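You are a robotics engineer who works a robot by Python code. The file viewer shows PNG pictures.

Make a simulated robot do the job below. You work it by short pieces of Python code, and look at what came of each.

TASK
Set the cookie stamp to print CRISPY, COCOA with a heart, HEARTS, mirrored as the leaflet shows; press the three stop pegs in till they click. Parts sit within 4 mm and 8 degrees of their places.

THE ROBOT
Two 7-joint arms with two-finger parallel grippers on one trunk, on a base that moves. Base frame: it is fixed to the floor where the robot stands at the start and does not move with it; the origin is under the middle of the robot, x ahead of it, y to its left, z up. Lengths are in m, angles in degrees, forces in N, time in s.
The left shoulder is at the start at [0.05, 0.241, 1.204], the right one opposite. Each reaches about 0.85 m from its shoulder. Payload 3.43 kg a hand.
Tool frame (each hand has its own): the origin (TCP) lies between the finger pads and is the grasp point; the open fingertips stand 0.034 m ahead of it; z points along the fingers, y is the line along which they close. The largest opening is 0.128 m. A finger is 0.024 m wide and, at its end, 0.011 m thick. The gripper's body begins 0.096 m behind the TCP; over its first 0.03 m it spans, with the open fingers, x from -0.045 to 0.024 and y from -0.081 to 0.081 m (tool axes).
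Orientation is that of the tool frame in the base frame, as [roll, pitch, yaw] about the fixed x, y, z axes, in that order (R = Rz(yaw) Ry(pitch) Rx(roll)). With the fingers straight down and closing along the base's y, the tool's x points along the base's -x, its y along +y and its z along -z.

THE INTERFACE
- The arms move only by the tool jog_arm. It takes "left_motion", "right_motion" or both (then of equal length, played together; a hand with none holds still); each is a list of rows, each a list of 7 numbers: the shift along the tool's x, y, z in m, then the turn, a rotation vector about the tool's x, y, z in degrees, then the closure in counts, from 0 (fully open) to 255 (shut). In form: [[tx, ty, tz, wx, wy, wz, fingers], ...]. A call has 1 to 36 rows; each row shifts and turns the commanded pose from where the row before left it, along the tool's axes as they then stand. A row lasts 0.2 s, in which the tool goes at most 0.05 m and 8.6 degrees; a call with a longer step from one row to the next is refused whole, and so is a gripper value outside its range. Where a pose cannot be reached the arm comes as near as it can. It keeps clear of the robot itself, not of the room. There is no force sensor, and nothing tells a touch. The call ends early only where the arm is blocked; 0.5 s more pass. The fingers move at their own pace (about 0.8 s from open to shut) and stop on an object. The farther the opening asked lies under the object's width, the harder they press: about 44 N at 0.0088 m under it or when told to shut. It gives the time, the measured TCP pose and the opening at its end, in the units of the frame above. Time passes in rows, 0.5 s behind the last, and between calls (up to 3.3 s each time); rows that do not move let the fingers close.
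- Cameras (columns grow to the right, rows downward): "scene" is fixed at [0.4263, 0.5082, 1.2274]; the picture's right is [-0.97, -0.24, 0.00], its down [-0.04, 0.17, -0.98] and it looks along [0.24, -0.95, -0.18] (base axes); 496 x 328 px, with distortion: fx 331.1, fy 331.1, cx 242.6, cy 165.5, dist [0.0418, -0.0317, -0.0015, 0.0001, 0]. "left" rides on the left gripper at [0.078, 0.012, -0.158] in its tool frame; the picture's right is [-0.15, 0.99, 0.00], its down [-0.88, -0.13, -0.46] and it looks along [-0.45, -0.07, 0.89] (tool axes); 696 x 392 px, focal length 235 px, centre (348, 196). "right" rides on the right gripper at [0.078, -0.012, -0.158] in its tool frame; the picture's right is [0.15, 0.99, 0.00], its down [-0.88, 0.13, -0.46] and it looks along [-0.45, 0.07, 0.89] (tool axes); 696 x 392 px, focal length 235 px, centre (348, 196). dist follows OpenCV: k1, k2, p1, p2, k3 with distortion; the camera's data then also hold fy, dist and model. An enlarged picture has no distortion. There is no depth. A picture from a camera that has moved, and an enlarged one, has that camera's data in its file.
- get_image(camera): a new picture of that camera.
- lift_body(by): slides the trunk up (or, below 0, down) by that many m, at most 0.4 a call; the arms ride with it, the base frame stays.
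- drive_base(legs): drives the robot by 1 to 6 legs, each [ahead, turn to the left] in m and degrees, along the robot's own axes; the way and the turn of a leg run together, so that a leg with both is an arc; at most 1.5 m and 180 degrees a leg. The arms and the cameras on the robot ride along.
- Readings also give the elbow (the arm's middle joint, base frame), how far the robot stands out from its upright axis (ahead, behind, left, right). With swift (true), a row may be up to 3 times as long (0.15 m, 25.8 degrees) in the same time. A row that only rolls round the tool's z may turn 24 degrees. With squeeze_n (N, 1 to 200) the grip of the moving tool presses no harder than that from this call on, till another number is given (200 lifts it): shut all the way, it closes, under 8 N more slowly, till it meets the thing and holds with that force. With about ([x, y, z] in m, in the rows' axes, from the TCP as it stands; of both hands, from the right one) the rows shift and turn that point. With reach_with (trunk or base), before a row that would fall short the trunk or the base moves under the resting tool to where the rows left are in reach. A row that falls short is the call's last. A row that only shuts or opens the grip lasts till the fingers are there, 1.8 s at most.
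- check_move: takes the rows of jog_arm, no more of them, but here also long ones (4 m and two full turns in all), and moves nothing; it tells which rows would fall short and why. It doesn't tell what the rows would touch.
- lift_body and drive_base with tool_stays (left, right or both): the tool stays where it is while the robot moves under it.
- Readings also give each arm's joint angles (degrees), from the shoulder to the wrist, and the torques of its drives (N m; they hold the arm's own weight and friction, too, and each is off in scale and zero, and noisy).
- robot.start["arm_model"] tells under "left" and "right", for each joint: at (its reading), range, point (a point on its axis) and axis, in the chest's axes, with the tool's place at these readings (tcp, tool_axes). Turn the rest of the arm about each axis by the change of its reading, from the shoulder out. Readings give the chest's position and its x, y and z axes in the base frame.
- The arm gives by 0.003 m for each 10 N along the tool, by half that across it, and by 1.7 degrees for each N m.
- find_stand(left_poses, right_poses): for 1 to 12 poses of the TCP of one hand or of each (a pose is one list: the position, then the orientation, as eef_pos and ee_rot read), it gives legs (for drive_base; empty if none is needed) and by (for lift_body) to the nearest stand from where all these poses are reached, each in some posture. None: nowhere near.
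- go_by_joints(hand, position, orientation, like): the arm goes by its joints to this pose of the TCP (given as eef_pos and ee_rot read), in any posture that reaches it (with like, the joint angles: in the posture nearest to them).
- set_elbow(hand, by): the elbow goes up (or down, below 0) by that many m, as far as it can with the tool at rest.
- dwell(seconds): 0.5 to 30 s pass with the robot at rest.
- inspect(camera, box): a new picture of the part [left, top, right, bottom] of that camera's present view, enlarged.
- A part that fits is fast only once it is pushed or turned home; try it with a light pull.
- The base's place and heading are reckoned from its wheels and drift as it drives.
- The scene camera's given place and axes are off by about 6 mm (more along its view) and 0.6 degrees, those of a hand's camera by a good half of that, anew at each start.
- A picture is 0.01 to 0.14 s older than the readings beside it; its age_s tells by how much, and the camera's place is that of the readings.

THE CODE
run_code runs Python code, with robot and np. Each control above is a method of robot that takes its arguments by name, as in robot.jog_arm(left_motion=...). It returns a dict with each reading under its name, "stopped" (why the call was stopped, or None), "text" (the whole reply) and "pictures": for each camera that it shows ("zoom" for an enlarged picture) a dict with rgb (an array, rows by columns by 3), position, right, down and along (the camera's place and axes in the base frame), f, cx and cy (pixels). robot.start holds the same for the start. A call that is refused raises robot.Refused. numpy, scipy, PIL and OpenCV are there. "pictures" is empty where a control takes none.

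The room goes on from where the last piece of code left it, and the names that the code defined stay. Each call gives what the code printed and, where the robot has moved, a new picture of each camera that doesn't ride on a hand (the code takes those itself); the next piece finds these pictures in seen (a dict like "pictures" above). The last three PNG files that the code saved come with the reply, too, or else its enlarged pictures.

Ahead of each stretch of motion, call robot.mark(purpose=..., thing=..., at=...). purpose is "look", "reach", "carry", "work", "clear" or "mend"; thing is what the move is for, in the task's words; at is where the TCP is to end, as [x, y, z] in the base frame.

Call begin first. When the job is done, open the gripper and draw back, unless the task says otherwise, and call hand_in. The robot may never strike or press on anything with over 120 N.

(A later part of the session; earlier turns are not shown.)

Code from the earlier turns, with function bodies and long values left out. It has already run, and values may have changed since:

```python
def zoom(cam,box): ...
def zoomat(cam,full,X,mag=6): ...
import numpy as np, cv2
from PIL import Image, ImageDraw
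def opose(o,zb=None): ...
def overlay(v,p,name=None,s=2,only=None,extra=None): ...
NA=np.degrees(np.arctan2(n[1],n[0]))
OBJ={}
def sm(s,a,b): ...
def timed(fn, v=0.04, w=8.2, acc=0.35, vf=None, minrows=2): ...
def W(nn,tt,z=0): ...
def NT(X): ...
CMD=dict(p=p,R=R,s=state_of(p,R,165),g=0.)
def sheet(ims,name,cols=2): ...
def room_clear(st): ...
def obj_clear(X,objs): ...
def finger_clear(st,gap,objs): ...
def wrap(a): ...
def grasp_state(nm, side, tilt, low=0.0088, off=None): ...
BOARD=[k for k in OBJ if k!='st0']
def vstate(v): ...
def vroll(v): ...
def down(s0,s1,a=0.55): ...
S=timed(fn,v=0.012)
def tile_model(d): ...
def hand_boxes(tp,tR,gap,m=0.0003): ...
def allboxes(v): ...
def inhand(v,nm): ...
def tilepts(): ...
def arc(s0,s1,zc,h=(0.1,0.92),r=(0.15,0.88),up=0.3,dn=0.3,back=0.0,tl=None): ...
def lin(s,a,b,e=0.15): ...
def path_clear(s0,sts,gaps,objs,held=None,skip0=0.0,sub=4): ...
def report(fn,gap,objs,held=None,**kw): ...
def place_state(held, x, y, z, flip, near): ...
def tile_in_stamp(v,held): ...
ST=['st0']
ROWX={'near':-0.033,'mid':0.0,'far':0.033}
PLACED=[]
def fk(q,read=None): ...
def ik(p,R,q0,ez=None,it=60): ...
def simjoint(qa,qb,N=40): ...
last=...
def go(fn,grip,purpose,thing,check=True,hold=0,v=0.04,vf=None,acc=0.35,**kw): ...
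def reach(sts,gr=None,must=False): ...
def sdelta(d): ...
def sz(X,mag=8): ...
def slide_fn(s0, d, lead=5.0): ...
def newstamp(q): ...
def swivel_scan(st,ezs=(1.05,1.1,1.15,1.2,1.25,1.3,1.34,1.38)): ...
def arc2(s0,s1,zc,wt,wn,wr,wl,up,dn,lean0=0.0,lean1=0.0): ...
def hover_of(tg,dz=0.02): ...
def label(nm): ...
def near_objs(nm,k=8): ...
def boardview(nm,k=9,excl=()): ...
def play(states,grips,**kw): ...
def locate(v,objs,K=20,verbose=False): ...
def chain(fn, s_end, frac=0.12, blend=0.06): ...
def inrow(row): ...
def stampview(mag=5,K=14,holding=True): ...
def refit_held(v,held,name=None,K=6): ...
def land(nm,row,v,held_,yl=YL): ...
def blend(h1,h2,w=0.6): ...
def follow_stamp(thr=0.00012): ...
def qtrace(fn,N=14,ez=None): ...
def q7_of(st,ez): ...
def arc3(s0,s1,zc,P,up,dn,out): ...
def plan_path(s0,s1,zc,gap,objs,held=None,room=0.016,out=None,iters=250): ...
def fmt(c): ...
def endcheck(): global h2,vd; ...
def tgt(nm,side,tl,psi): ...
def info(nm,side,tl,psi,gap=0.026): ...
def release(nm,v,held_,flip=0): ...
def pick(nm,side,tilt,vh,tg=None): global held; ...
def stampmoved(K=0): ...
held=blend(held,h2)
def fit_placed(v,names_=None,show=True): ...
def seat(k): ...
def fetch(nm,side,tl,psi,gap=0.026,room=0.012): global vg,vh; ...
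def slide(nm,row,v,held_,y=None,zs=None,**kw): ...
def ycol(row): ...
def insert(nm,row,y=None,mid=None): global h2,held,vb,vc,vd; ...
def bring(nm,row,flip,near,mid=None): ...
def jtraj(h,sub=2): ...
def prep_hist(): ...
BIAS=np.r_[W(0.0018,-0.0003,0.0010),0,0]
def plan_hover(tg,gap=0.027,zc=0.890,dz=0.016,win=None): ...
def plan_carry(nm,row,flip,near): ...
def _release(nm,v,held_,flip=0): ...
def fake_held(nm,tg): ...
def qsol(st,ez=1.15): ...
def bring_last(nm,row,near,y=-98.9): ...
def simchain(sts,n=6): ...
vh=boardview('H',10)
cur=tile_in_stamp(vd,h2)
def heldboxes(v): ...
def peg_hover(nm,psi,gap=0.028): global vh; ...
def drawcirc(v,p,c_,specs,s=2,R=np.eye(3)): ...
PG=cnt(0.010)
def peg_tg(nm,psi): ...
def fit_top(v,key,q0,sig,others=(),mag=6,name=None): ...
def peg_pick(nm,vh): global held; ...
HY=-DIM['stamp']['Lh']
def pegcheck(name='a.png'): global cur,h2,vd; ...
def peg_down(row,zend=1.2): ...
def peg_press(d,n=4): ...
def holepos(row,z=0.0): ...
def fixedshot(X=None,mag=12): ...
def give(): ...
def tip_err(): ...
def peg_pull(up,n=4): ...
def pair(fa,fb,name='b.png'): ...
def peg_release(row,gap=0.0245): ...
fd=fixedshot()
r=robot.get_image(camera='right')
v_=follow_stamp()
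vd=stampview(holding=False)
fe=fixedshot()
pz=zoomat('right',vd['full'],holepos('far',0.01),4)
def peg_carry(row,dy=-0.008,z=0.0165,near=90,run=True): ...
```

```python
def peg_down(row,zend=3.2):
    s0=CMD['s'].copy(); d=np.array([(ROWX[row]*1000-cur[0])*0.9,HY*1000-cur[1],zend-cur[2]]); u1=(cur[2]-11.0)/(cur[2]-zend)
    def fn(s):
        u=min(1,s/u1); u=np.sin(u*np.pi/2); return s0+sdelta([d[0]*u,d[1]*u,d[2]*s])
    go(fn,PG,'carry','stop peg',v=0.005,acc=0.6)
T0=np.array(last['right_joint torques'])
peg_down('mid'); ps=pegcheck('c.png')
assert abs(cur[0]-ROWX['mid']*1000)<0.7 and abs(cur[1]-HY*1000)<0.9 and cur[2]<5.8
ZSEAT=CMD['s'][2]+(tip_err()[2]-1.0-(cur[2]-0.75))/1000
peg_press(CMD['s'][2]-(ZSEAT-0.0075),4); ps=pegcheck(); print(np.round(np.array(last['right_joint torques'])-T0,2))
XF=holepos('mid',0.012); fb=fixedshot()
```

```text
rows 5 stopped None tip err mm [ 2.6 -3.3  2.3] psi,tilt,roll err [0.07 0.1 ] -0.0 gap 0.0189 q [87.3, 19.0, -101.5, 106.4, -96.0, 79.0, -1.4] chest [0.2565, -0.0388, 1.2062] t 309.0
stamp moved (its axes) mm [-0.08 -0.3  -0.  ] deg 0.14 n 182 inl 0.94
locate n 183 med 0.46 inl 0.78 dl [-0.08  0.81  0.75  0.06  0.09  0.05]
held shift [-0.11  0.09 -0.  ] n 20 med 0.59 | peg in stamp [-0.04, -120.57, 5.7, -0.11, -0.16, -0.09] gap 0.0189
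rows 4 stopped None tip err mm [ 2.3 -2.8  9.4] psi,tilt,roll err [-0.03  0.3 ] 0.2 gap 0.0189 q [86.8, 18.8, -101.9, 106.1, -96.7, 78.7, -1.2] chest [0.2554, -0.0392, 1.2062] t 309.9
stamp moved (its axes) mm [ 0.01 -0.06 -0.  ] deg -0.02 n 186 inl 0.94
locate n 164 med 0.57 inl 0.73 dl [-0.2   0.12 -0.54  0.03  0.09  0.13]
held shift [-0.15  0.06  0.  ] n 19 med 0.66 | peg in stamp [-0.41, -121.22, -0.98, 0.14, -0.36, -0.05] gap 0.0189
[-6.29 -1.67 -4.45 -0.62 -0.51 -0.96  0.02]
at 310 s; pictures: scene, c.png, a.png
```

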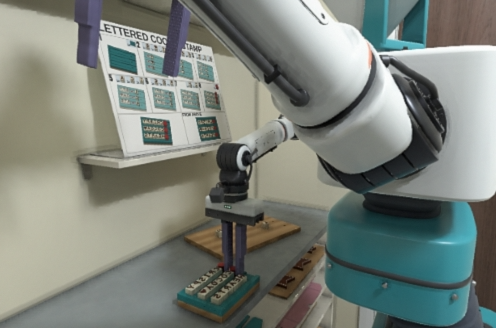

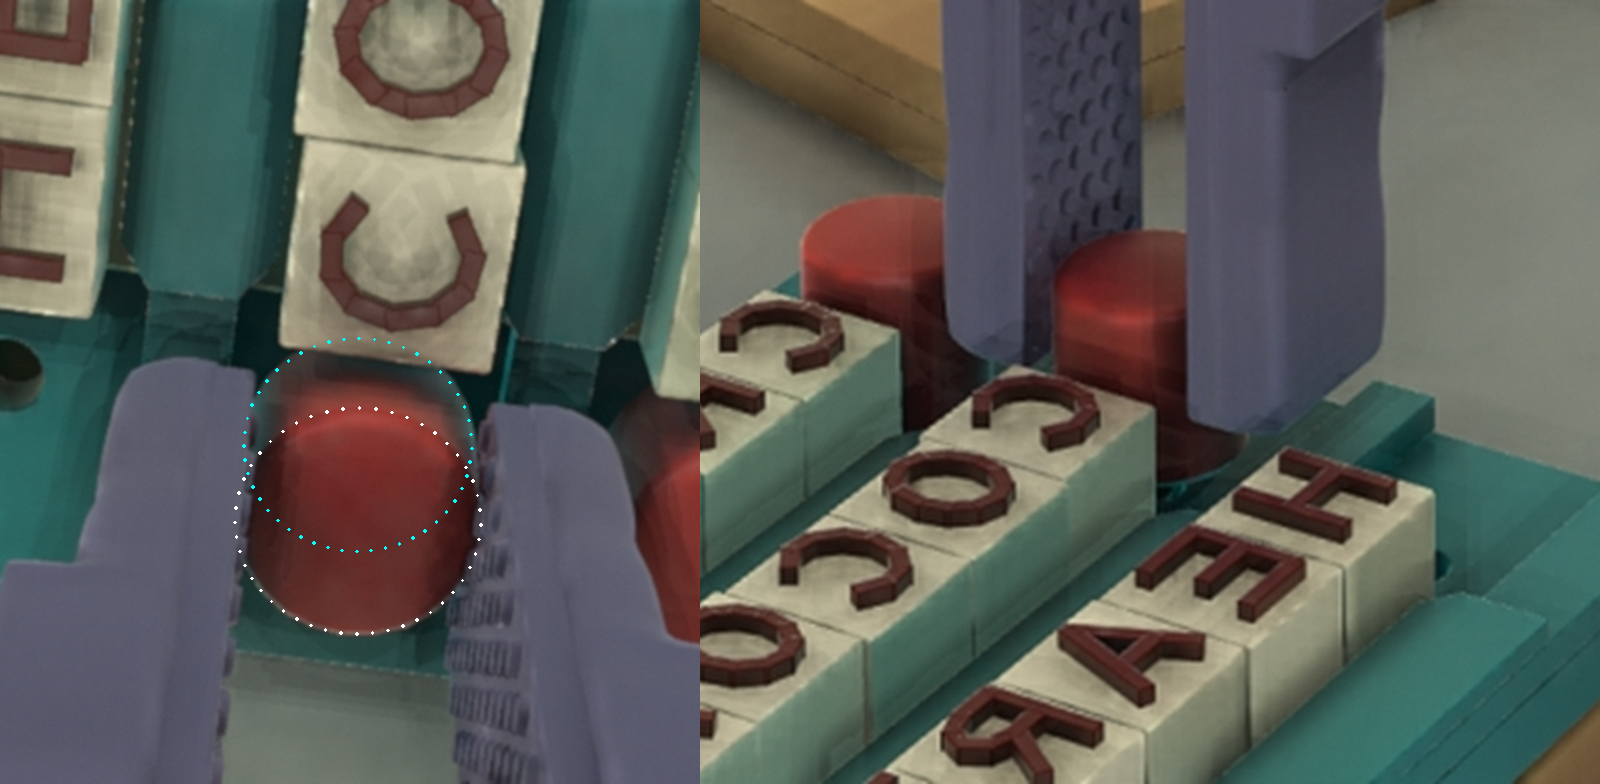

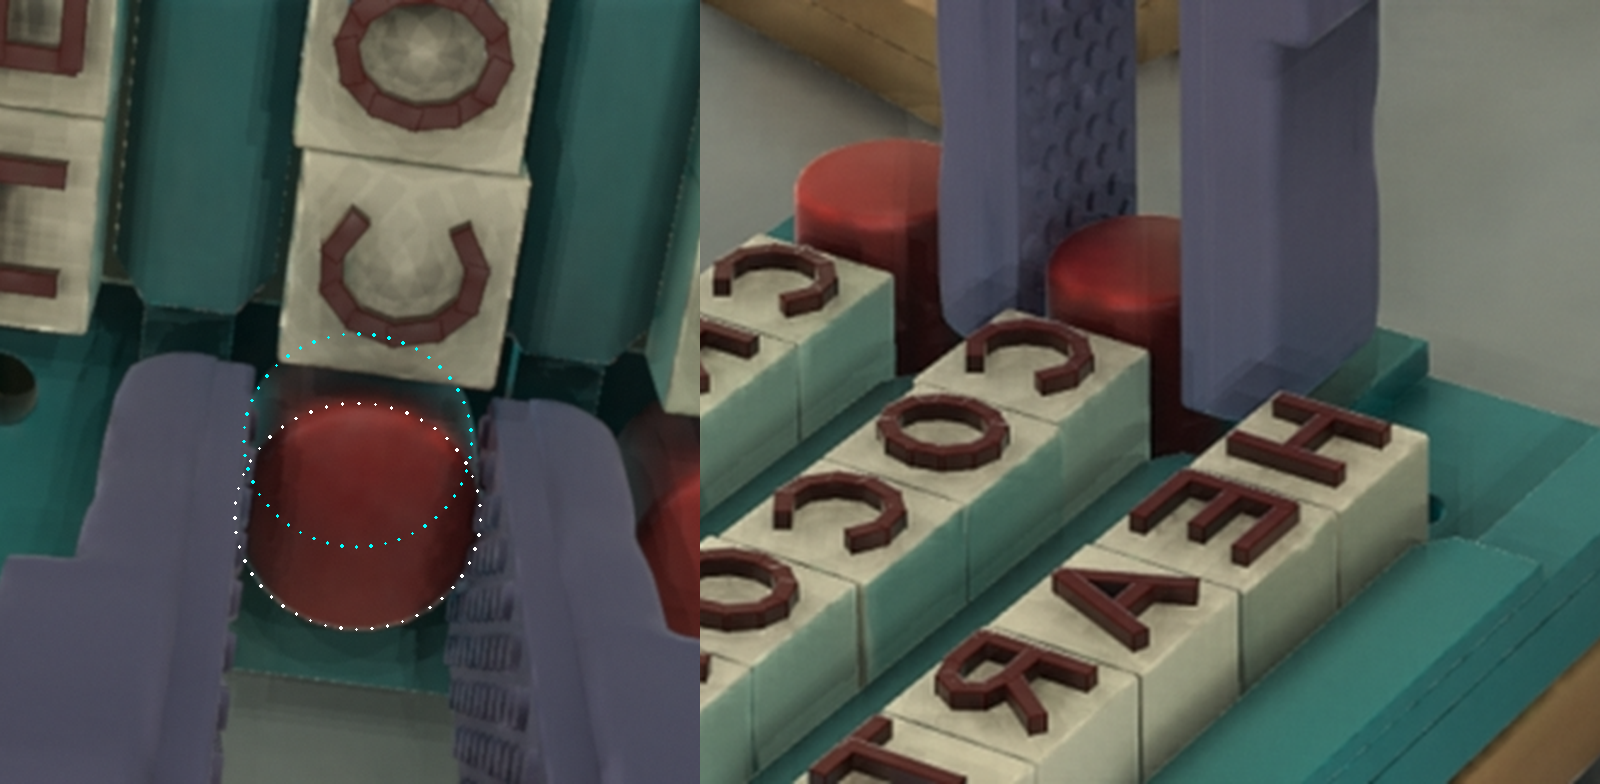

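```python
ZSEAT=CMD['s'][2]+(tip_err()[2]-1.0)/1000
peg_pull(ZSEAT+0.0028-CMD['s'][2]); fc_=fixedshot(); pair(fb,fc_)
```

```text
rows 4 stopped None tip err mm [ 1.8 -3.4  0.6] psi,tilt,roll err [-0.13  0.1 ] -0.1 gap 0.0189 q [87.0, 18.9, -101.7, 106.4, -96.3, 78.9, -1.1] chest [0.2565, -0.0392, 1.206] t 311.0
at 311 s; pictures: scene, b.png
```

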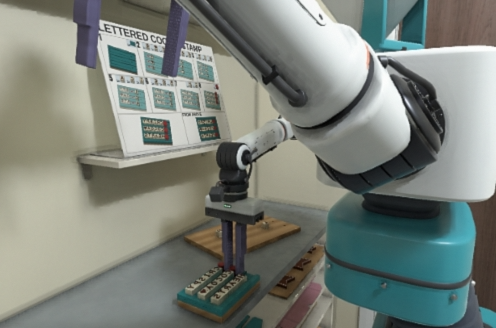

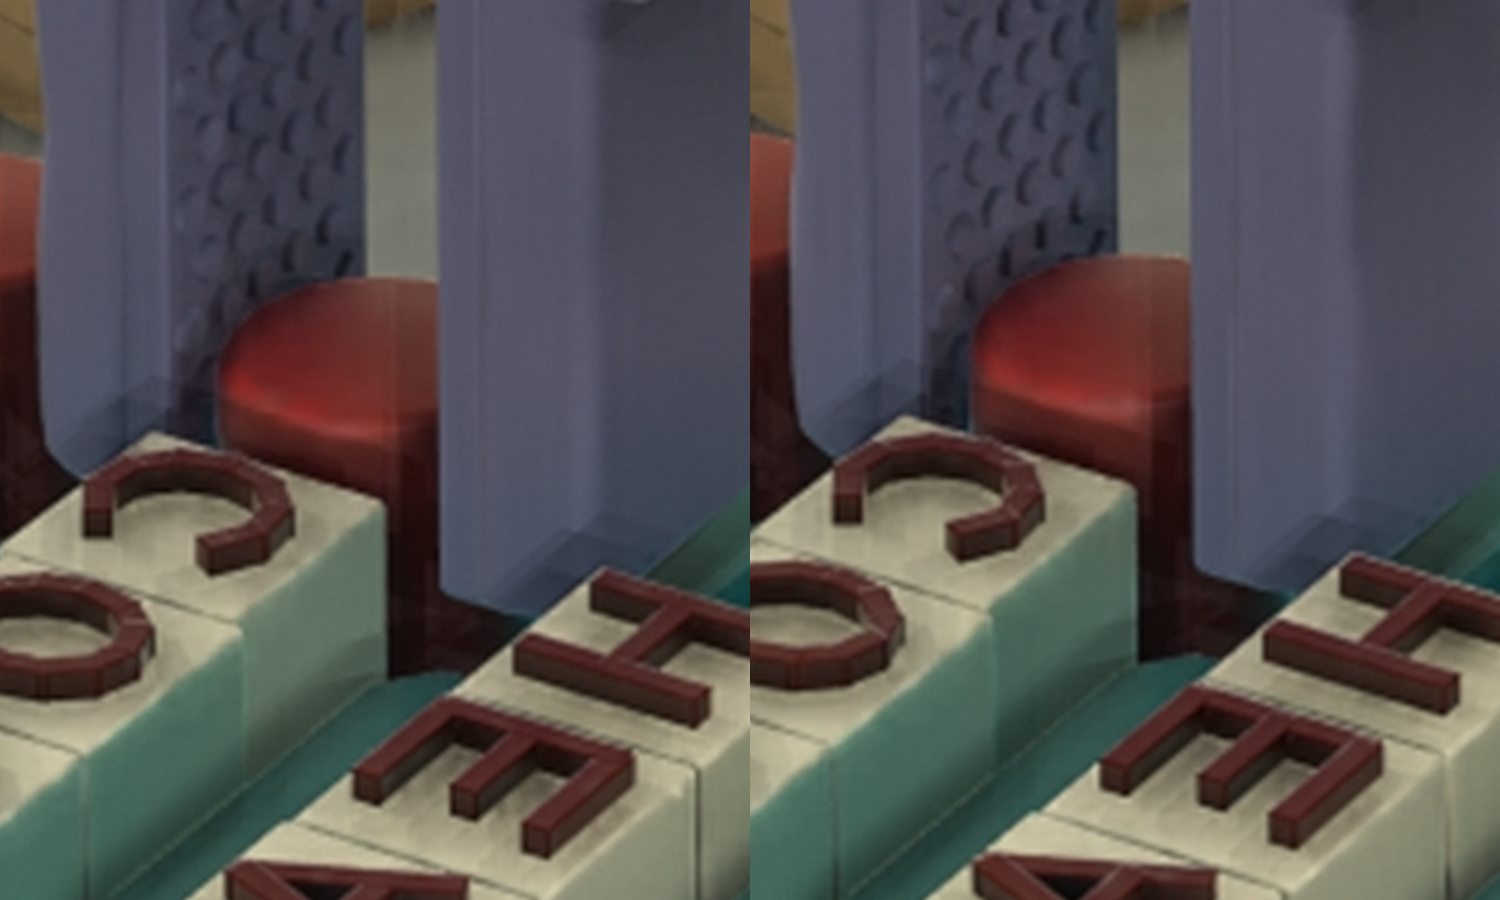

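```python
peg_release('mid',0.023)
for psi in (89,100,110):
    tg=peg_tg('peg3',NA+psi); print(psi,[(round(room_clear(x)[0]*1000),room_clear(x)[1]) for x in (tg,hover_of(tg,.016),hover_of(tg,.032),tg+[0,0,.036,0,0])]); fn,gf,vf,rc,prof=plan_hover(tg,0.028)
```

```text
rows 4 stopped None tip err mm [ 1.7 -1.9  1.3] psi,tilt,roll err [-0.03 -0.1 ] 0.1 gap 0.0231 q [86.7, 19.1, -101.7, 106.4, -96.7, 78.6, -1.3] chest [0.2564, -0.0392, 1.2061] t 312.8
stamp moved (its axes) mm [ 0.24 -0.39 -0.  ] deg 0.5 n 161 inl 0.89
peg_mid [   0.6122   -0.1739    0.8443 -106.3254]
89 [(31, 'shelf'), (19, 'shelf'), (15, 'shelf'), (15, 'shelf')]
path [0.13, 0.97, 0.13, 0.97, 0.13, 0.97, 0.13, 0.97, 0.0] room 17.0 q7max 80
rows 17 room 15.2 ('shelf', 14) objs [(-1, 'peg_mid'), (-1, 'peg_mid'), (5, 'peg_mid'), (23, 'peg_far'), (21, 'peg3'), (12, 'peg3'), (8, 'peg3')]
reach True
100 [(43, 'shelf'), (35, 'shelf'), (33, 'shelf'), (33, 'shelf')]
path [0.13, 0.97, 0.13, 0.97, 0.13, 0.97, 0.13, 0.97, 0.0] room 21.0 q7max 91
rows 17 room 19.3 ('shelf', 12) objs [(-1, 'peg_mid'), (-1, 'peg_mid'), (5, 'peg_mid'), (23, 'peg_far'), (21, 'peg3'), (12, 'peg3'), (8, 'peg3')]
reach True
110 [(55, 'shelf'), (49, 'shelf'), (47, 'shelf'), (47, 'shelf')]
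path [0.13, 0.97, 0.13, 0.97, 0.13, 0.97, 0.13, 0.97, 0.0] room 20.8 q7max 101
rows 17 room 18.6 ('shelf', 12) objs [(-1, 'peg_mid'), (-1, 'peg_mid'), (5, 'peg_mid'), (23, 'peg_far'), (21, 'peg3'), (12, 'peg3'), (8, 'peg3')]
reach True
at 313 s; pictures: scene, 1368_zoom.png
```

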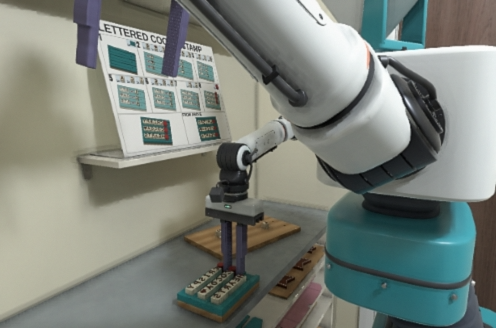

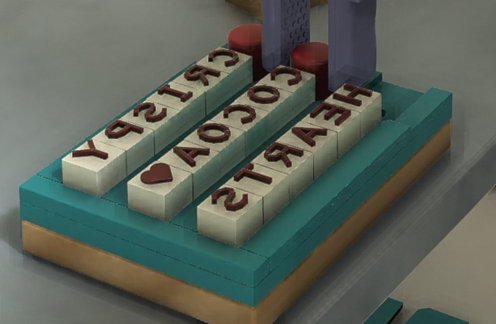

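```python
peg_hover('peg3',100); vg=peg_pick('peg3',vh)
```

```text
path [0.13, 0.97, 0.13, 0.97, 0.13, 0.97, 0.13, 0.97, 0.0] room 21.0 q7max 91
rows 17 room 19.3 ('shelf', 12) objs [(-1, 'peg_mid'), (-1, 'peg_mid'), (5, 'peg_mid'), (23, 'peg_far'), (21, 'peg3'), (12, 'peg3'), (8, 'peg3')]
reach True
rows 17 stopped None tip err mm [ 0.4 -2.4 -0. ] psi,tilt,roll err [-0.15 -0.2 ] -0.2 gap 0.0281 q [87.2, 57.7, -99.8, 69.9, -87.0, 78.3, -87.9] chest [0.2568, -0.0391, 1.2033] t 316.6
stamp moved (its axes) mm [ 0.    0.07 -0.  ] deg -0.09 n 194 inl 0.96
locate n 75 med 0.46 inl 0.92 dl [-0.13 -0.75  0.8  -0.06  0.   -0.06]
hover err [1.48, -2.51, 0.66, -0.15, -0.13]
clear of others 69.4 L room 42.5
rows 6 stopped None tip err mm [ 0.9 -1.3  1. ] psi,tilt,roll err [-0.05 -0.13] -0.1 gap 0.0192 q [86.6, 57.1, -102.1, 70.0, -86.7, 75.3, -87.3] chest [0.2569, -0.0396, 1.2048] t 318.4
locate n 47 med 0.35 inl 0.87 dl [ 0.66  0.11 -0.33 -0.01  0.   -0.01]
actual-target [ 0.45  0.9  -0.35  0.06  0.11] -0.02
held [ 2.02 -0.15 43.64] moved [ 0.17 -0.08  0.    0.  ] n 20 med 0.36 gap 0.0192
at 318 s; pictures: scene, a.png, b.png
```

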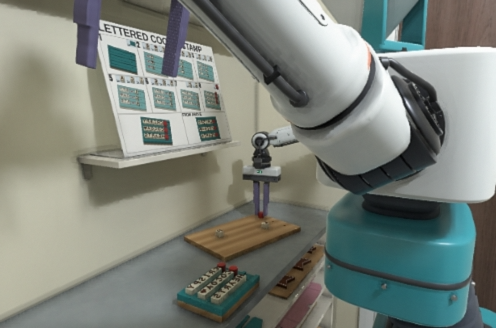

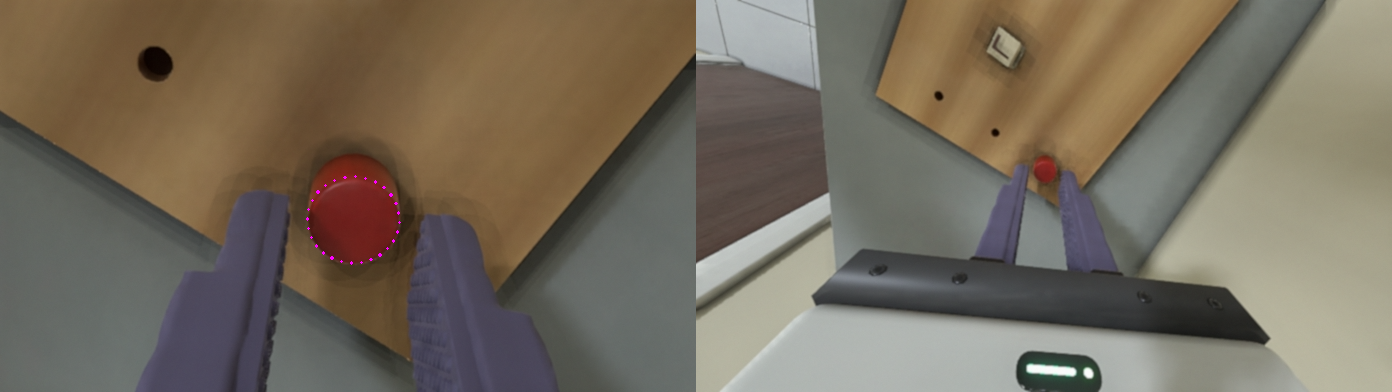

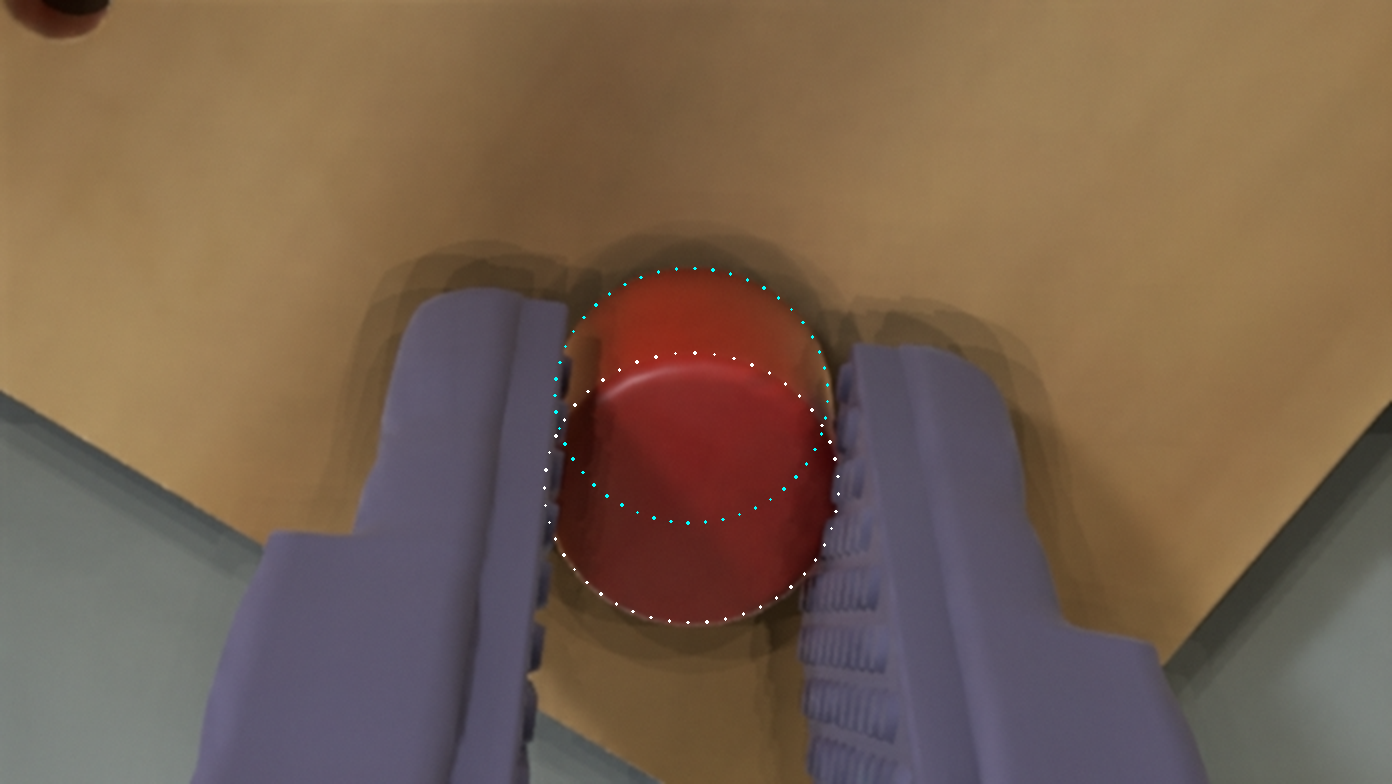

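```python
print('hole n,t',np.round(NT(holepos('near')),4))
peg_carry('near'); ps=pegcheck()
```

```text
hole n,t [0.6032 0.0088 0.8436]
path [0.13, 0.97, 0.13, 0.97, 0.13, 0.97, 0.13, 0.97, 0.0] room 27.6 q7max 90
rows 17 room 25.5 ('shelf', 5) objs [(18, 'L'), (11, 'L'), (12, 'L'), (18, 'st36'), (11, 'st36'), (7, 'st36'), (5, 'st36')]
first rows [[0.0, 0.0, 2.09], [0.0, 0.0, 6.84], [0.0, 0.0, 18.59], [-3.63, 26.46, 35.45], [-8.84, 64.39, 36.0], [-14.04, 102.33, 36.0]]
reach True psi 90.2
rows 17 stopped None tip err mm [ 2.6 -0.4  2.1] psi,tilt,roll err [ 0.22 -0.2 ] -0.1 gap 0.0192 q [89.3, 21.0, -101.0, 114.2, -95.0, 79.9, 3.3] chest [0.256, -0.0384, 1.2015] t 322.2
stamp moved (its axes) mm [ 0.02  0.04 -0.  ] deg -0.01 n 187 inl 0.92
locate n 139 med 0.48 inl 0.75 dl [-0.33  0.69 -0.44 -0.21 -0.06  0.31]
held shift [-0.04  0.04  0.  ] n 20 med 0.24 | peg in stamp [-32.63, -126.64, 16.87, -0.05, 0.06, 0.53] gap 0.0192
at 322 s; pictures: scene, a.png
```

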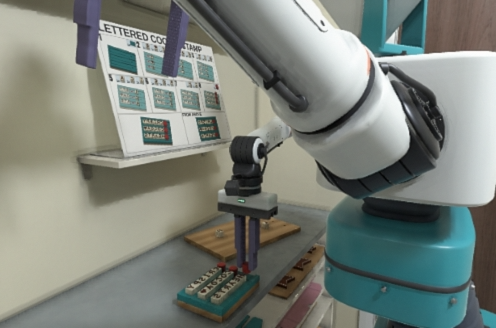

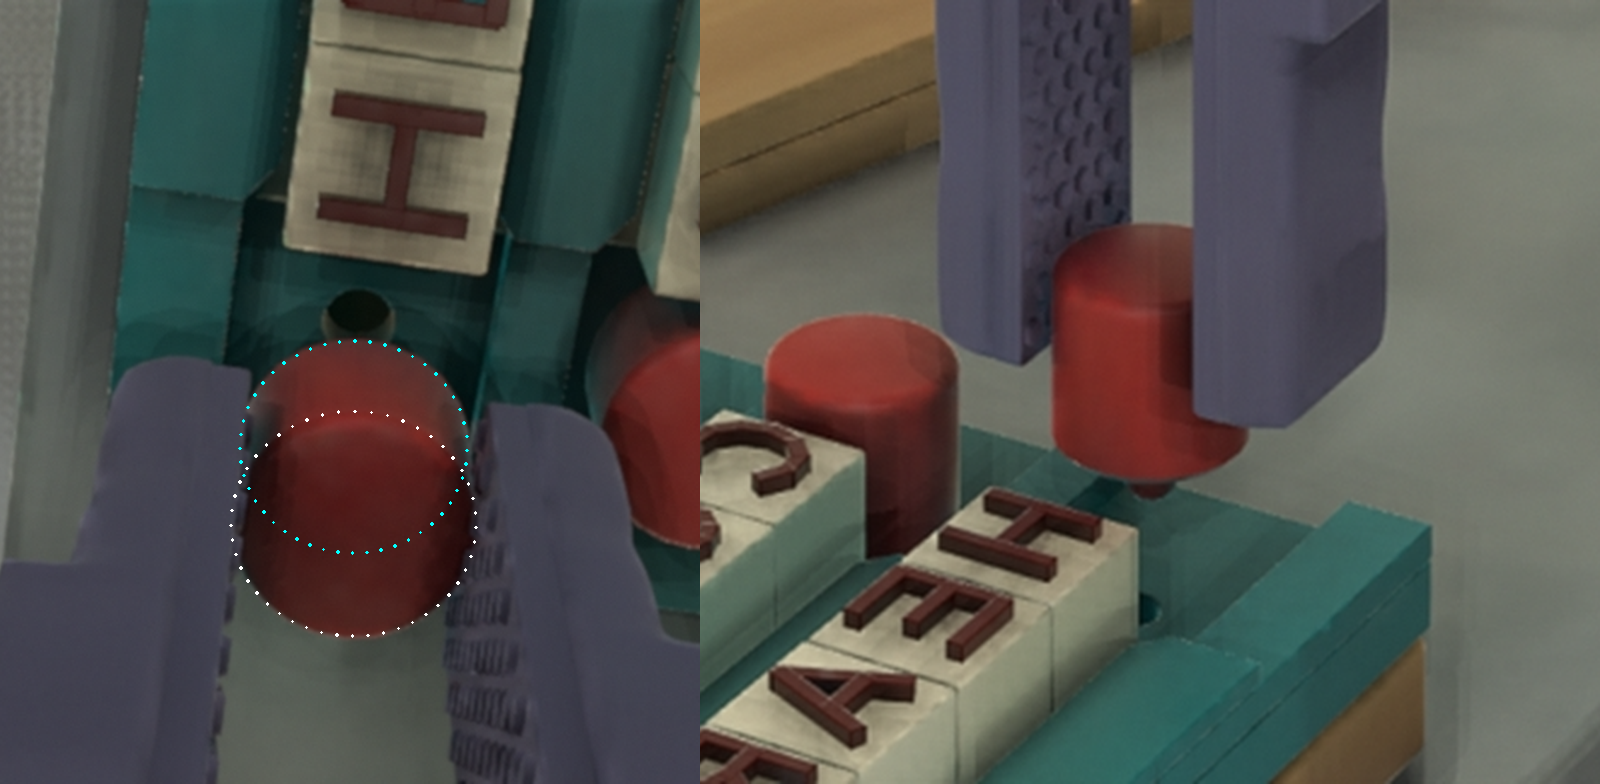

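```python
cur[1]+=0.2; cur[2]+=0.5
T0=np.array(last['right_joint torques'])
peg_down('near'); ps=pegcheck('c.png')
assert abs(cur[0]-ROWX['near']*1000)<0.7 and abs(cur[1]-HY*1000)<0.9 and cur[2]<5.9
ZSEAT=CMD['s'][2]+(tip_err()[2]-1.0-(max(cur[2],4.8)-0.75))/1000
peg_press(CMD['s'][2]-(ZSEAT-0.008),4); ps=pegcheck(); print(np.round(np.array(last['right_joint torques'])-T0,2))
XF=holepos('near',0.012); fb=fixedshot()
```

```text
rows 5 stopped None tip err mm [ 1.2 -1.2  3.1] psi,tilt,roll err [-0.18 -0.4 ] -0.3 gap 0.0192 q [87.9, 20.0, -101.9, 113.0, -96.6, 78.8, 3.8] chest [0.2556, -0.0383, 1.2016] t 323.5
stamp moved (its axes) mm [-0.09 -0.36 -0.  ] deg 0.27 n 161 inl 0.91
locate n 163 med 0.5 inl 0.79 dl [ 0.22  0.74  0.22  0.   -0.08  0.29]
held shift [-0.23  0.03 -0.  ] n 20 med 0.47 | peg in stamp [-33.01, -121.05, 5.21, -0.18, 0.47, -0.17] gap 0.0192
rows 4 stopped None tip err mm [ 1.8 -1.2  8.6] psi,tilt,roll err [-0.18 -0.3 ] -0.1 gap 0.0192 q [87.4, 19.8, -102.3, 112.7, -97.3, 78.6, 3.9] chest [0.2549, -0.0402, 1.2017] t 324.5
stamp moved (its axes) mm [ 0.03  0.07 -0.  ] deg -0.01 n 163 inl 0.93
locate n 140 med 0.49 inl 0.73 dl [ 0.13  0.34  0.3  -0.23 -0.12  0.14]
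held shift [-0.2  -0.03 -0.  ] n 20 med 0.66 | peg in stamp [-32.98, -121.16, 0.08, 0.13, 0.18, -0.35] gap 0.0192
[-6.08 -0.5  -5.98 -1.3  -0.77 -0.21 -0.06]
at 325 s; pictures: scene, c.png, a.png
```

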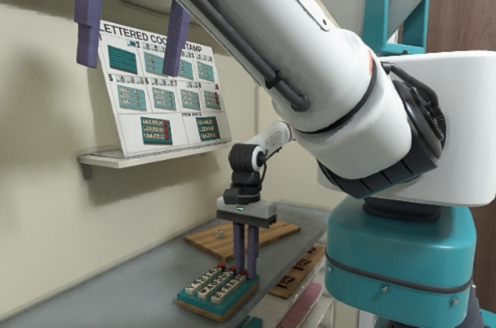

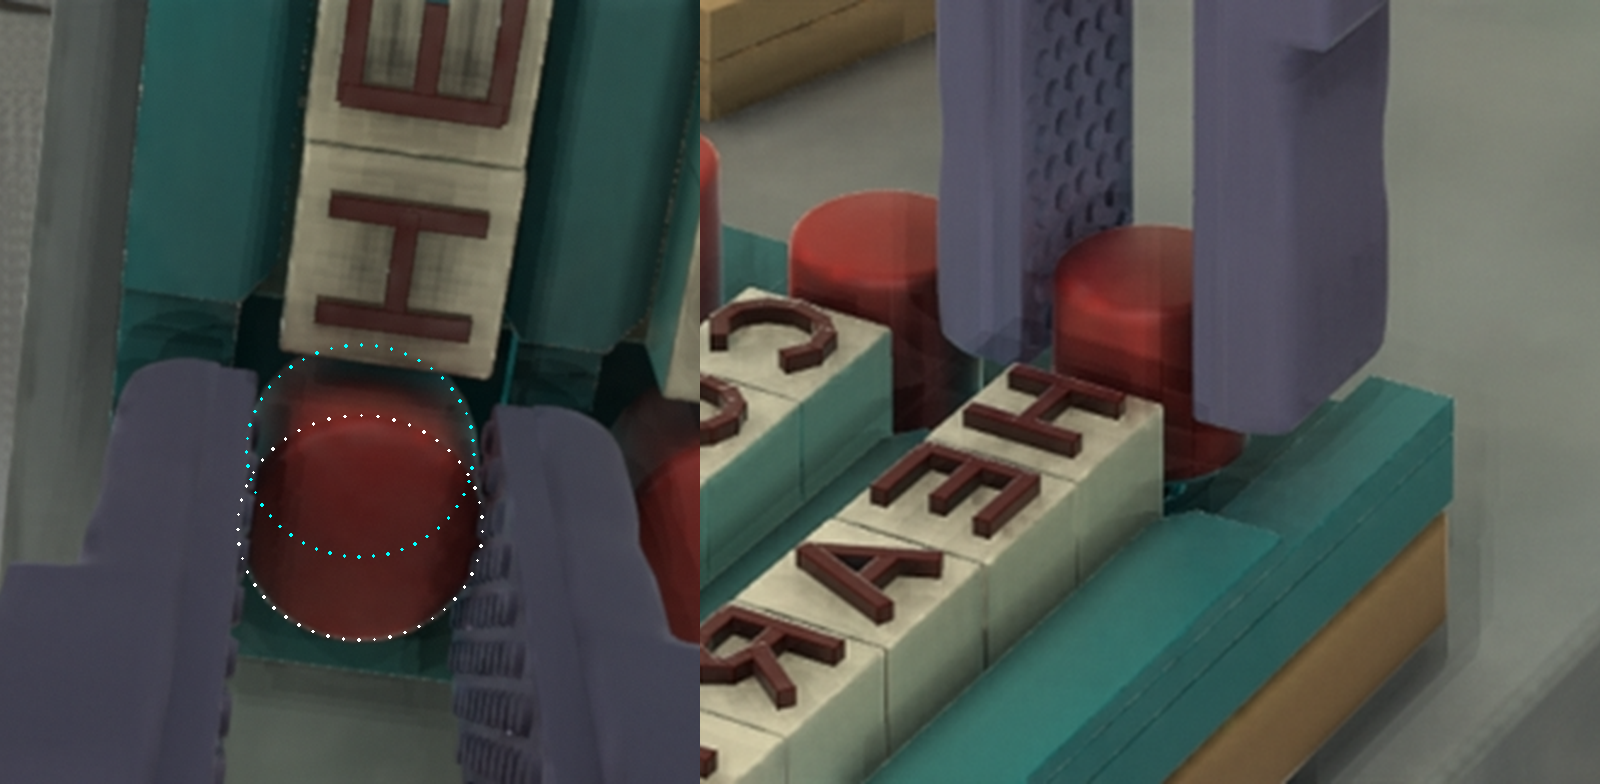

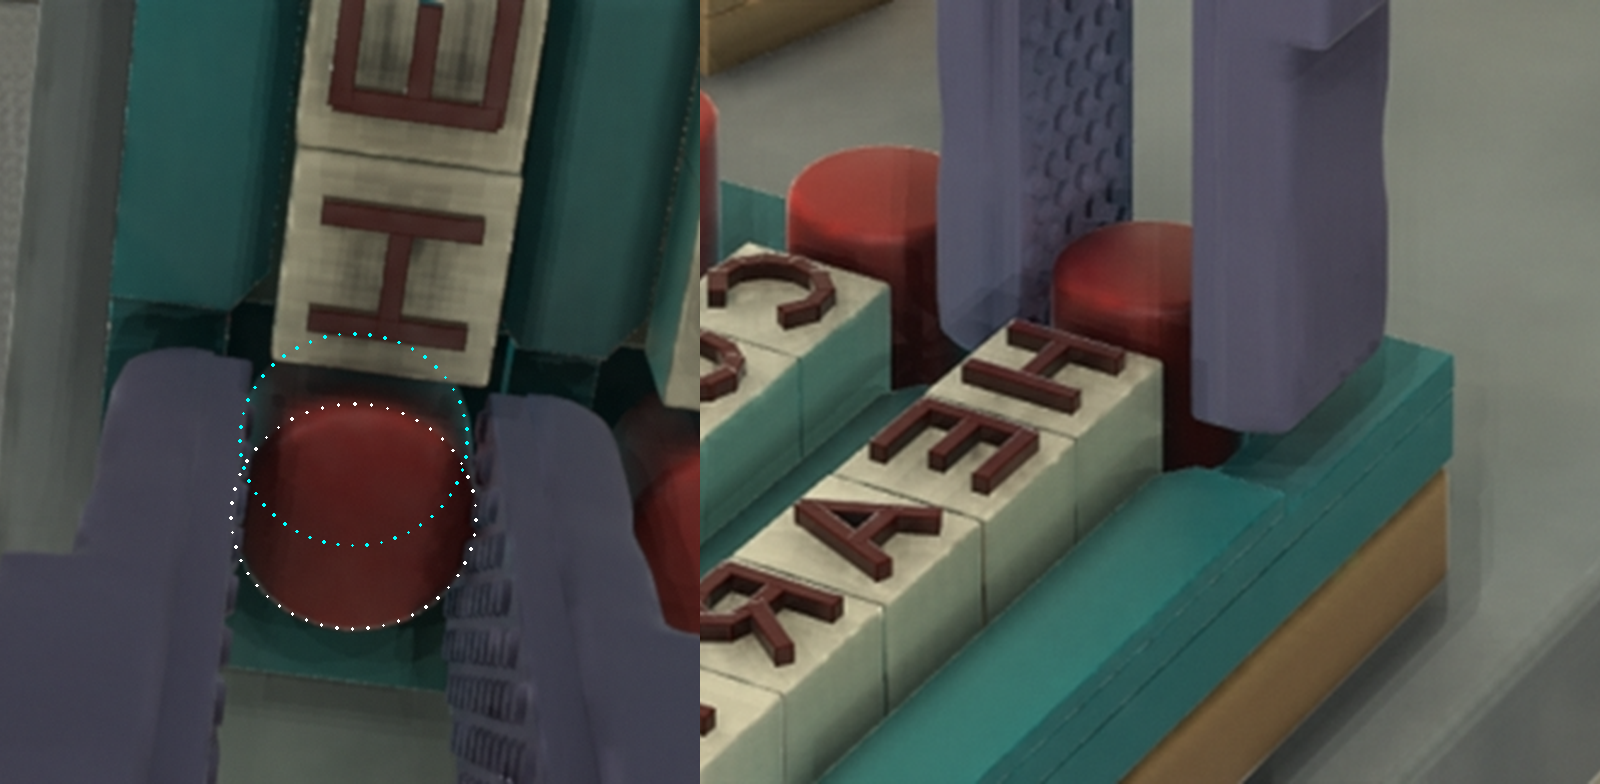

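```python
ZSEAT=CMD['s'][2]+(tip_err()[2]-1.3)/1000
peg_pull(ZSEAT+0.0028-CMD['s'][2]); fc_=fixedshot(); pair(fb,fc_)
```

```text
rows 4 stopped None tip err mm [ 2.2 -2.   1.2] psi,tilt,roll err [-0.28 -0.2 ] -0.2 gap 0.0192 q [87.7, 20.0, -102.0, 113.0, -96.9, 78.9, 4.0] chest [0.2572, -0.0404, 1.2016] t 325.7
at 326 s; pictures: scene, b.png
```

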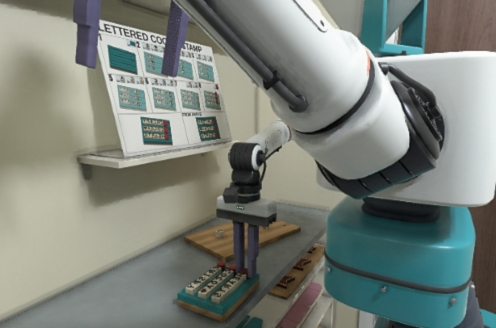

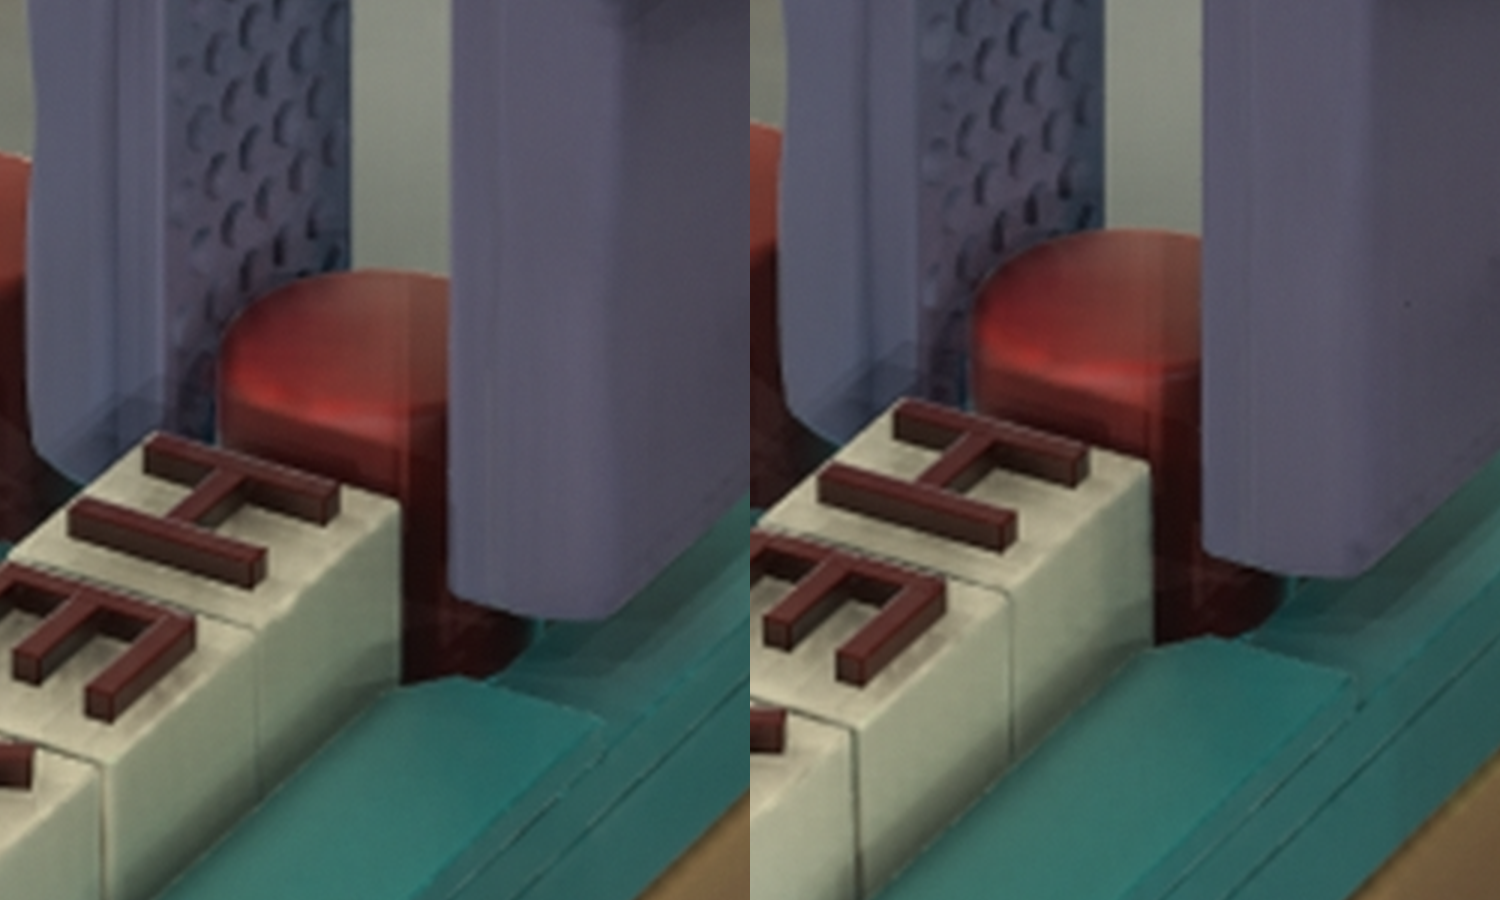

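```python
peg_release('near',0.023)
s0=CMD['s'].copy(); D=np.r_[W(0.0,0.0,0.0)*0+[0,0,0.12],0,0]; back=np.r_[W(-0.01,-0.02,0)-W(0,0,0),0,0]
def fn(s): return s0+D*s+back*sm(max(0,(s-0.25)/0.75))
vf=lambda s:0.010 if s<0.13 else 0.035
S=timed(fn,vf=vf); print([fmt((fn(s)-s0)[:3]*1000) for s in S]); print(reach([fn(s) for s in S]), [round(room_clear(fn(s))[0]*1000) for s in S])
```

```text
rows 4 stopped None tip err mm [ 2.4 -2.1  1.8] psi,tilt,roll err [-0.28 -0.2 ] -0.2 gap 0.0232 q [87.5, 19.9, -102.2, 112.8, -97.2, 78.8, 3.9] chest [0.2571, -0.0405, 1.2017] t 327.4
stamp moved (its axes) mm [-0.2  -1.21 -0.  ] deg 1.44 n 125 inl 0.94
peg_near [   0.5829   -0.1678    0.8443 -104.713 ]
Traceback (most recent call last):
  File "code136", line 5, in <module>
    S=timed(fn,vf=vf); print([fmt((fn(s)-s0)[:3]*1000) for s in S]); print(reach([fn(s) for s in S]), [round(room_clear(fn(s))[0]*1000) for s in S])
  File "code136", line 3, in fn
    def fn(s): return s0+D*s+back*sm(max(0,(s-0.25)/0.75))
                                  ~~^^^^^^^^^^^^^^^^^^^^^^
TypeError: sm() missing 2 required positional arguments: 'a' and 'b'
at 327 s; pictures: scene, 1440_zoom.png
```

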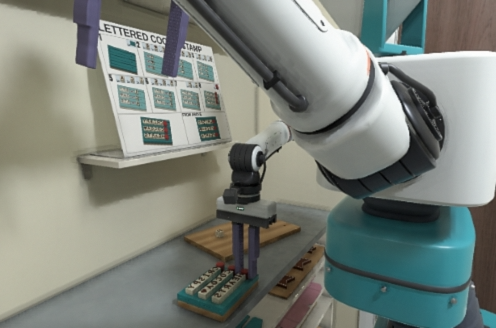

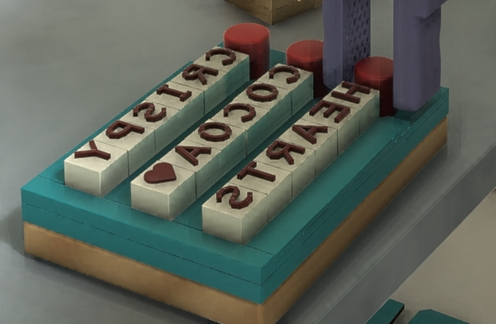

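```python
s0=CMD['s'].copy(); g0=CMD['g']; D=np.array([0,0,0.12,0,0])
fn=lambda s:s0+D*s
vf=lambda s:0.010 if s<0.13 else 0.03
print([round(room_clear(fn(s))[0]*1000) for s in (0,0.5,1)])
go(fn,lambda s:g0 if s<0.3 else 0,'clear','cookie stamp',vf=vf)
v_=follow_stamp(); vd=stampview(holding=False,mag=4)
tiles=[k for k in PLACED if not k.startswith('peg')]
r=fit_placed(vd,tiles)
c_,R=opose(OBJ[ST[0]]); print('stamp',np.round(NT(c_),4),round(OBJ[ST[0]]['q'][3],2))
pz=zoomat('right',vd['full'],c_+R@np.array([0,-0.068,0.012]),2.6)
Image.fromarray(np.asarray(pz['rgb'])).rotate(90,expand=True).resize((784,1392),Image.LANCZOS).save('a.png')
ps=sz(c_+R@np.array([0,-0.07,0.0]),5); Image.fromarray(np.asarray(ps['rgb'])).resize((1240,820),Image.LANCZOS).save('b.png')
```

```text
[155, 134, 132]
rows 8 stopped None tip err mm [ 1.4 -2.1  2.6] psi,tilt,roll err [-0.18 -0.  ] -0.1 gap 0.1274 q [98.5, 21.1, -90.3, 114.2, -81.6, 89.2, 3.1] chest [0.2571, -0.0404, 1.2016] t 329.5
stamp moved (its axes) mm [-0.1   0.14 -0.  ] deg -0.23 n 178 inl 0.95
locate n 213 med 0.22 inl 0.88 dl [ 0.48 -0.18  0.64  0.02 -0.01  0.05]
{'S2p': (-32.31, -9.17, -0.2), 'HTp': (0.79, -9.02, -0.1), 'Yp': (33.11, -9.12, 0.1), 'A2p': (0.34, -26.79, 0.0), 'Tp': (-32.33, -26.87, -0.0), 'Pp': (32.89, -27.54, 0.2), 'R2p': (-32.35, -45.6, 0.1), 'O1p': (0.51, -44.81, 0.1), 'S1p': (32.83, -45.59, 0.2), 'A1p': (-32.32, -63.65, 0.2), 'C1p': (-0.01, -63.57, 0.0), 'Ip': (33.14, -62.9, 0.1), 'O2p': (0.46, -80.83, -0.1), 'Ep': (-32.42, -81.66, 0.4), 'R1p': (32.91, -80.94, 0.3), 'C2p': (0.27, -99.13, -0.7), 'C3p': (33.23, -99.36, -0.6), 'Hp': (-32.49, -99.48, 0.2)} inl 0.95
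stamp [0.6353 0.128  0.8436] -14.94
at 329 s; pictures: scene, a.png, b.png
```

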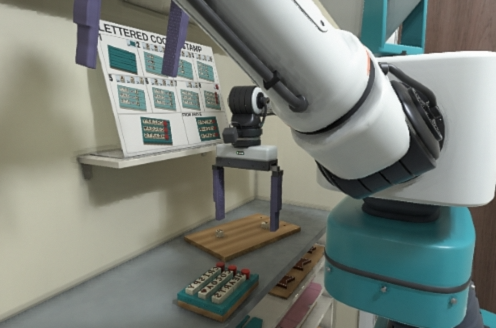

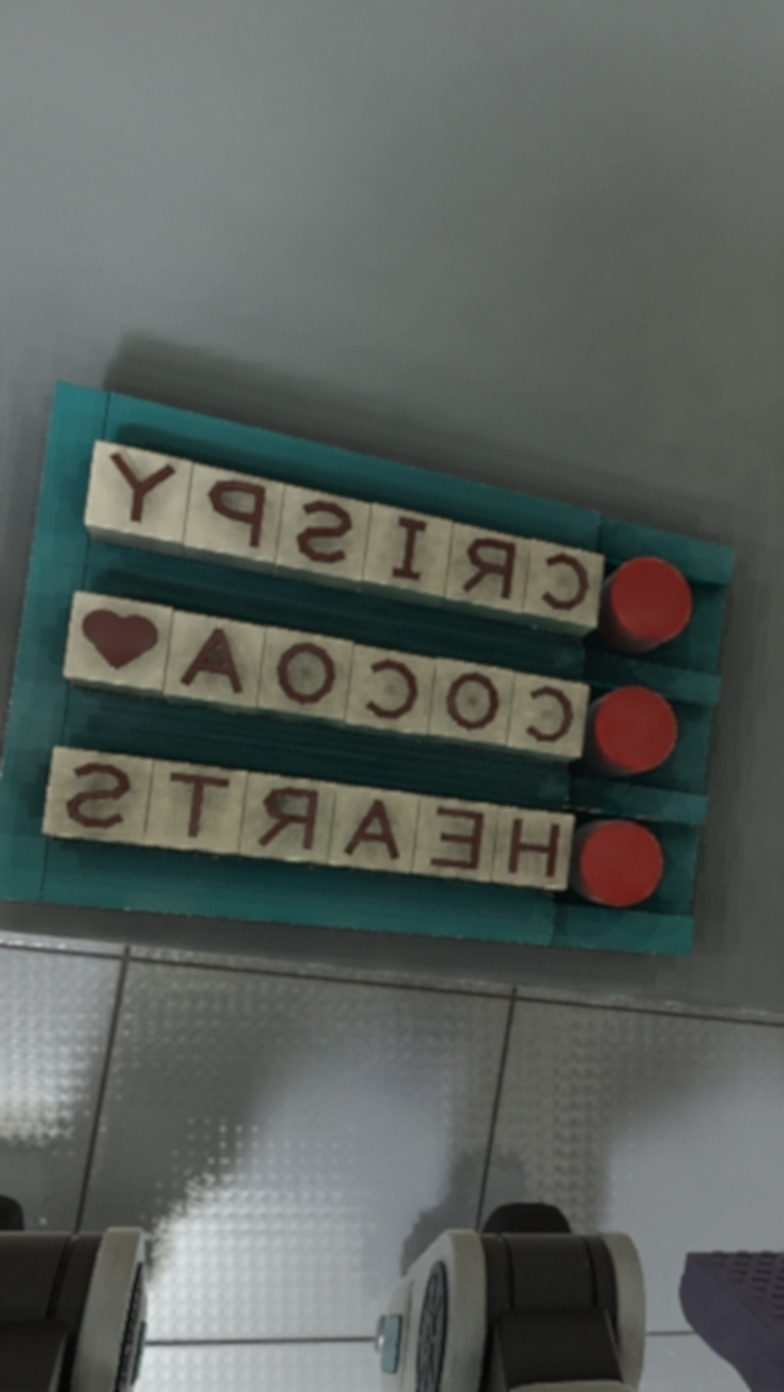

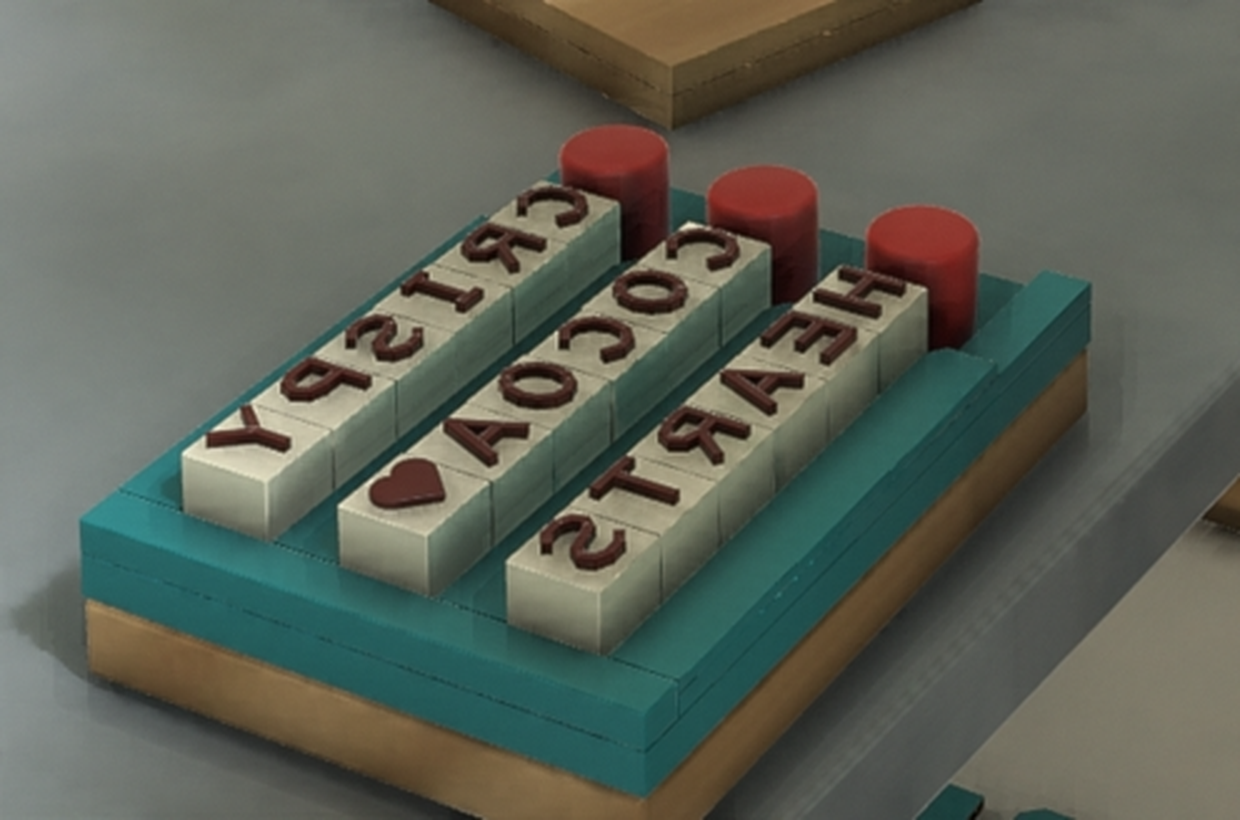

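```python
p1=zoom('scene',[135,105,230,155]); p2=zoom('scene',[175,195,315,275])
i1=Image.fromarray(np.asarray(p1['rgb'])); i2=Image.fromarray(np.asarray(p2['rgb']))
i1=i1.resize((1100,int(1100*i1.height/i1.width)),Image.LANCZOS); i2=i2.resize((1100,int(1100*i2.height/i2.width)),Image.LANCZOS)
im=Image.new('RGB',(1100,i1.height+i2.height)); im.paste(i1,(0,0)); im.paste(i2,(0,i1.height)); im.save('a.png')
print('stamp shift mm',round(float(np.hypot(0.6353-0.644,0.128-0.116))*1000,1),'turn',round(-14.94+13.0,1))
```

```text
stamp shift mm 14.8 turn -1.9
at 329 s; pictures: a.png
```

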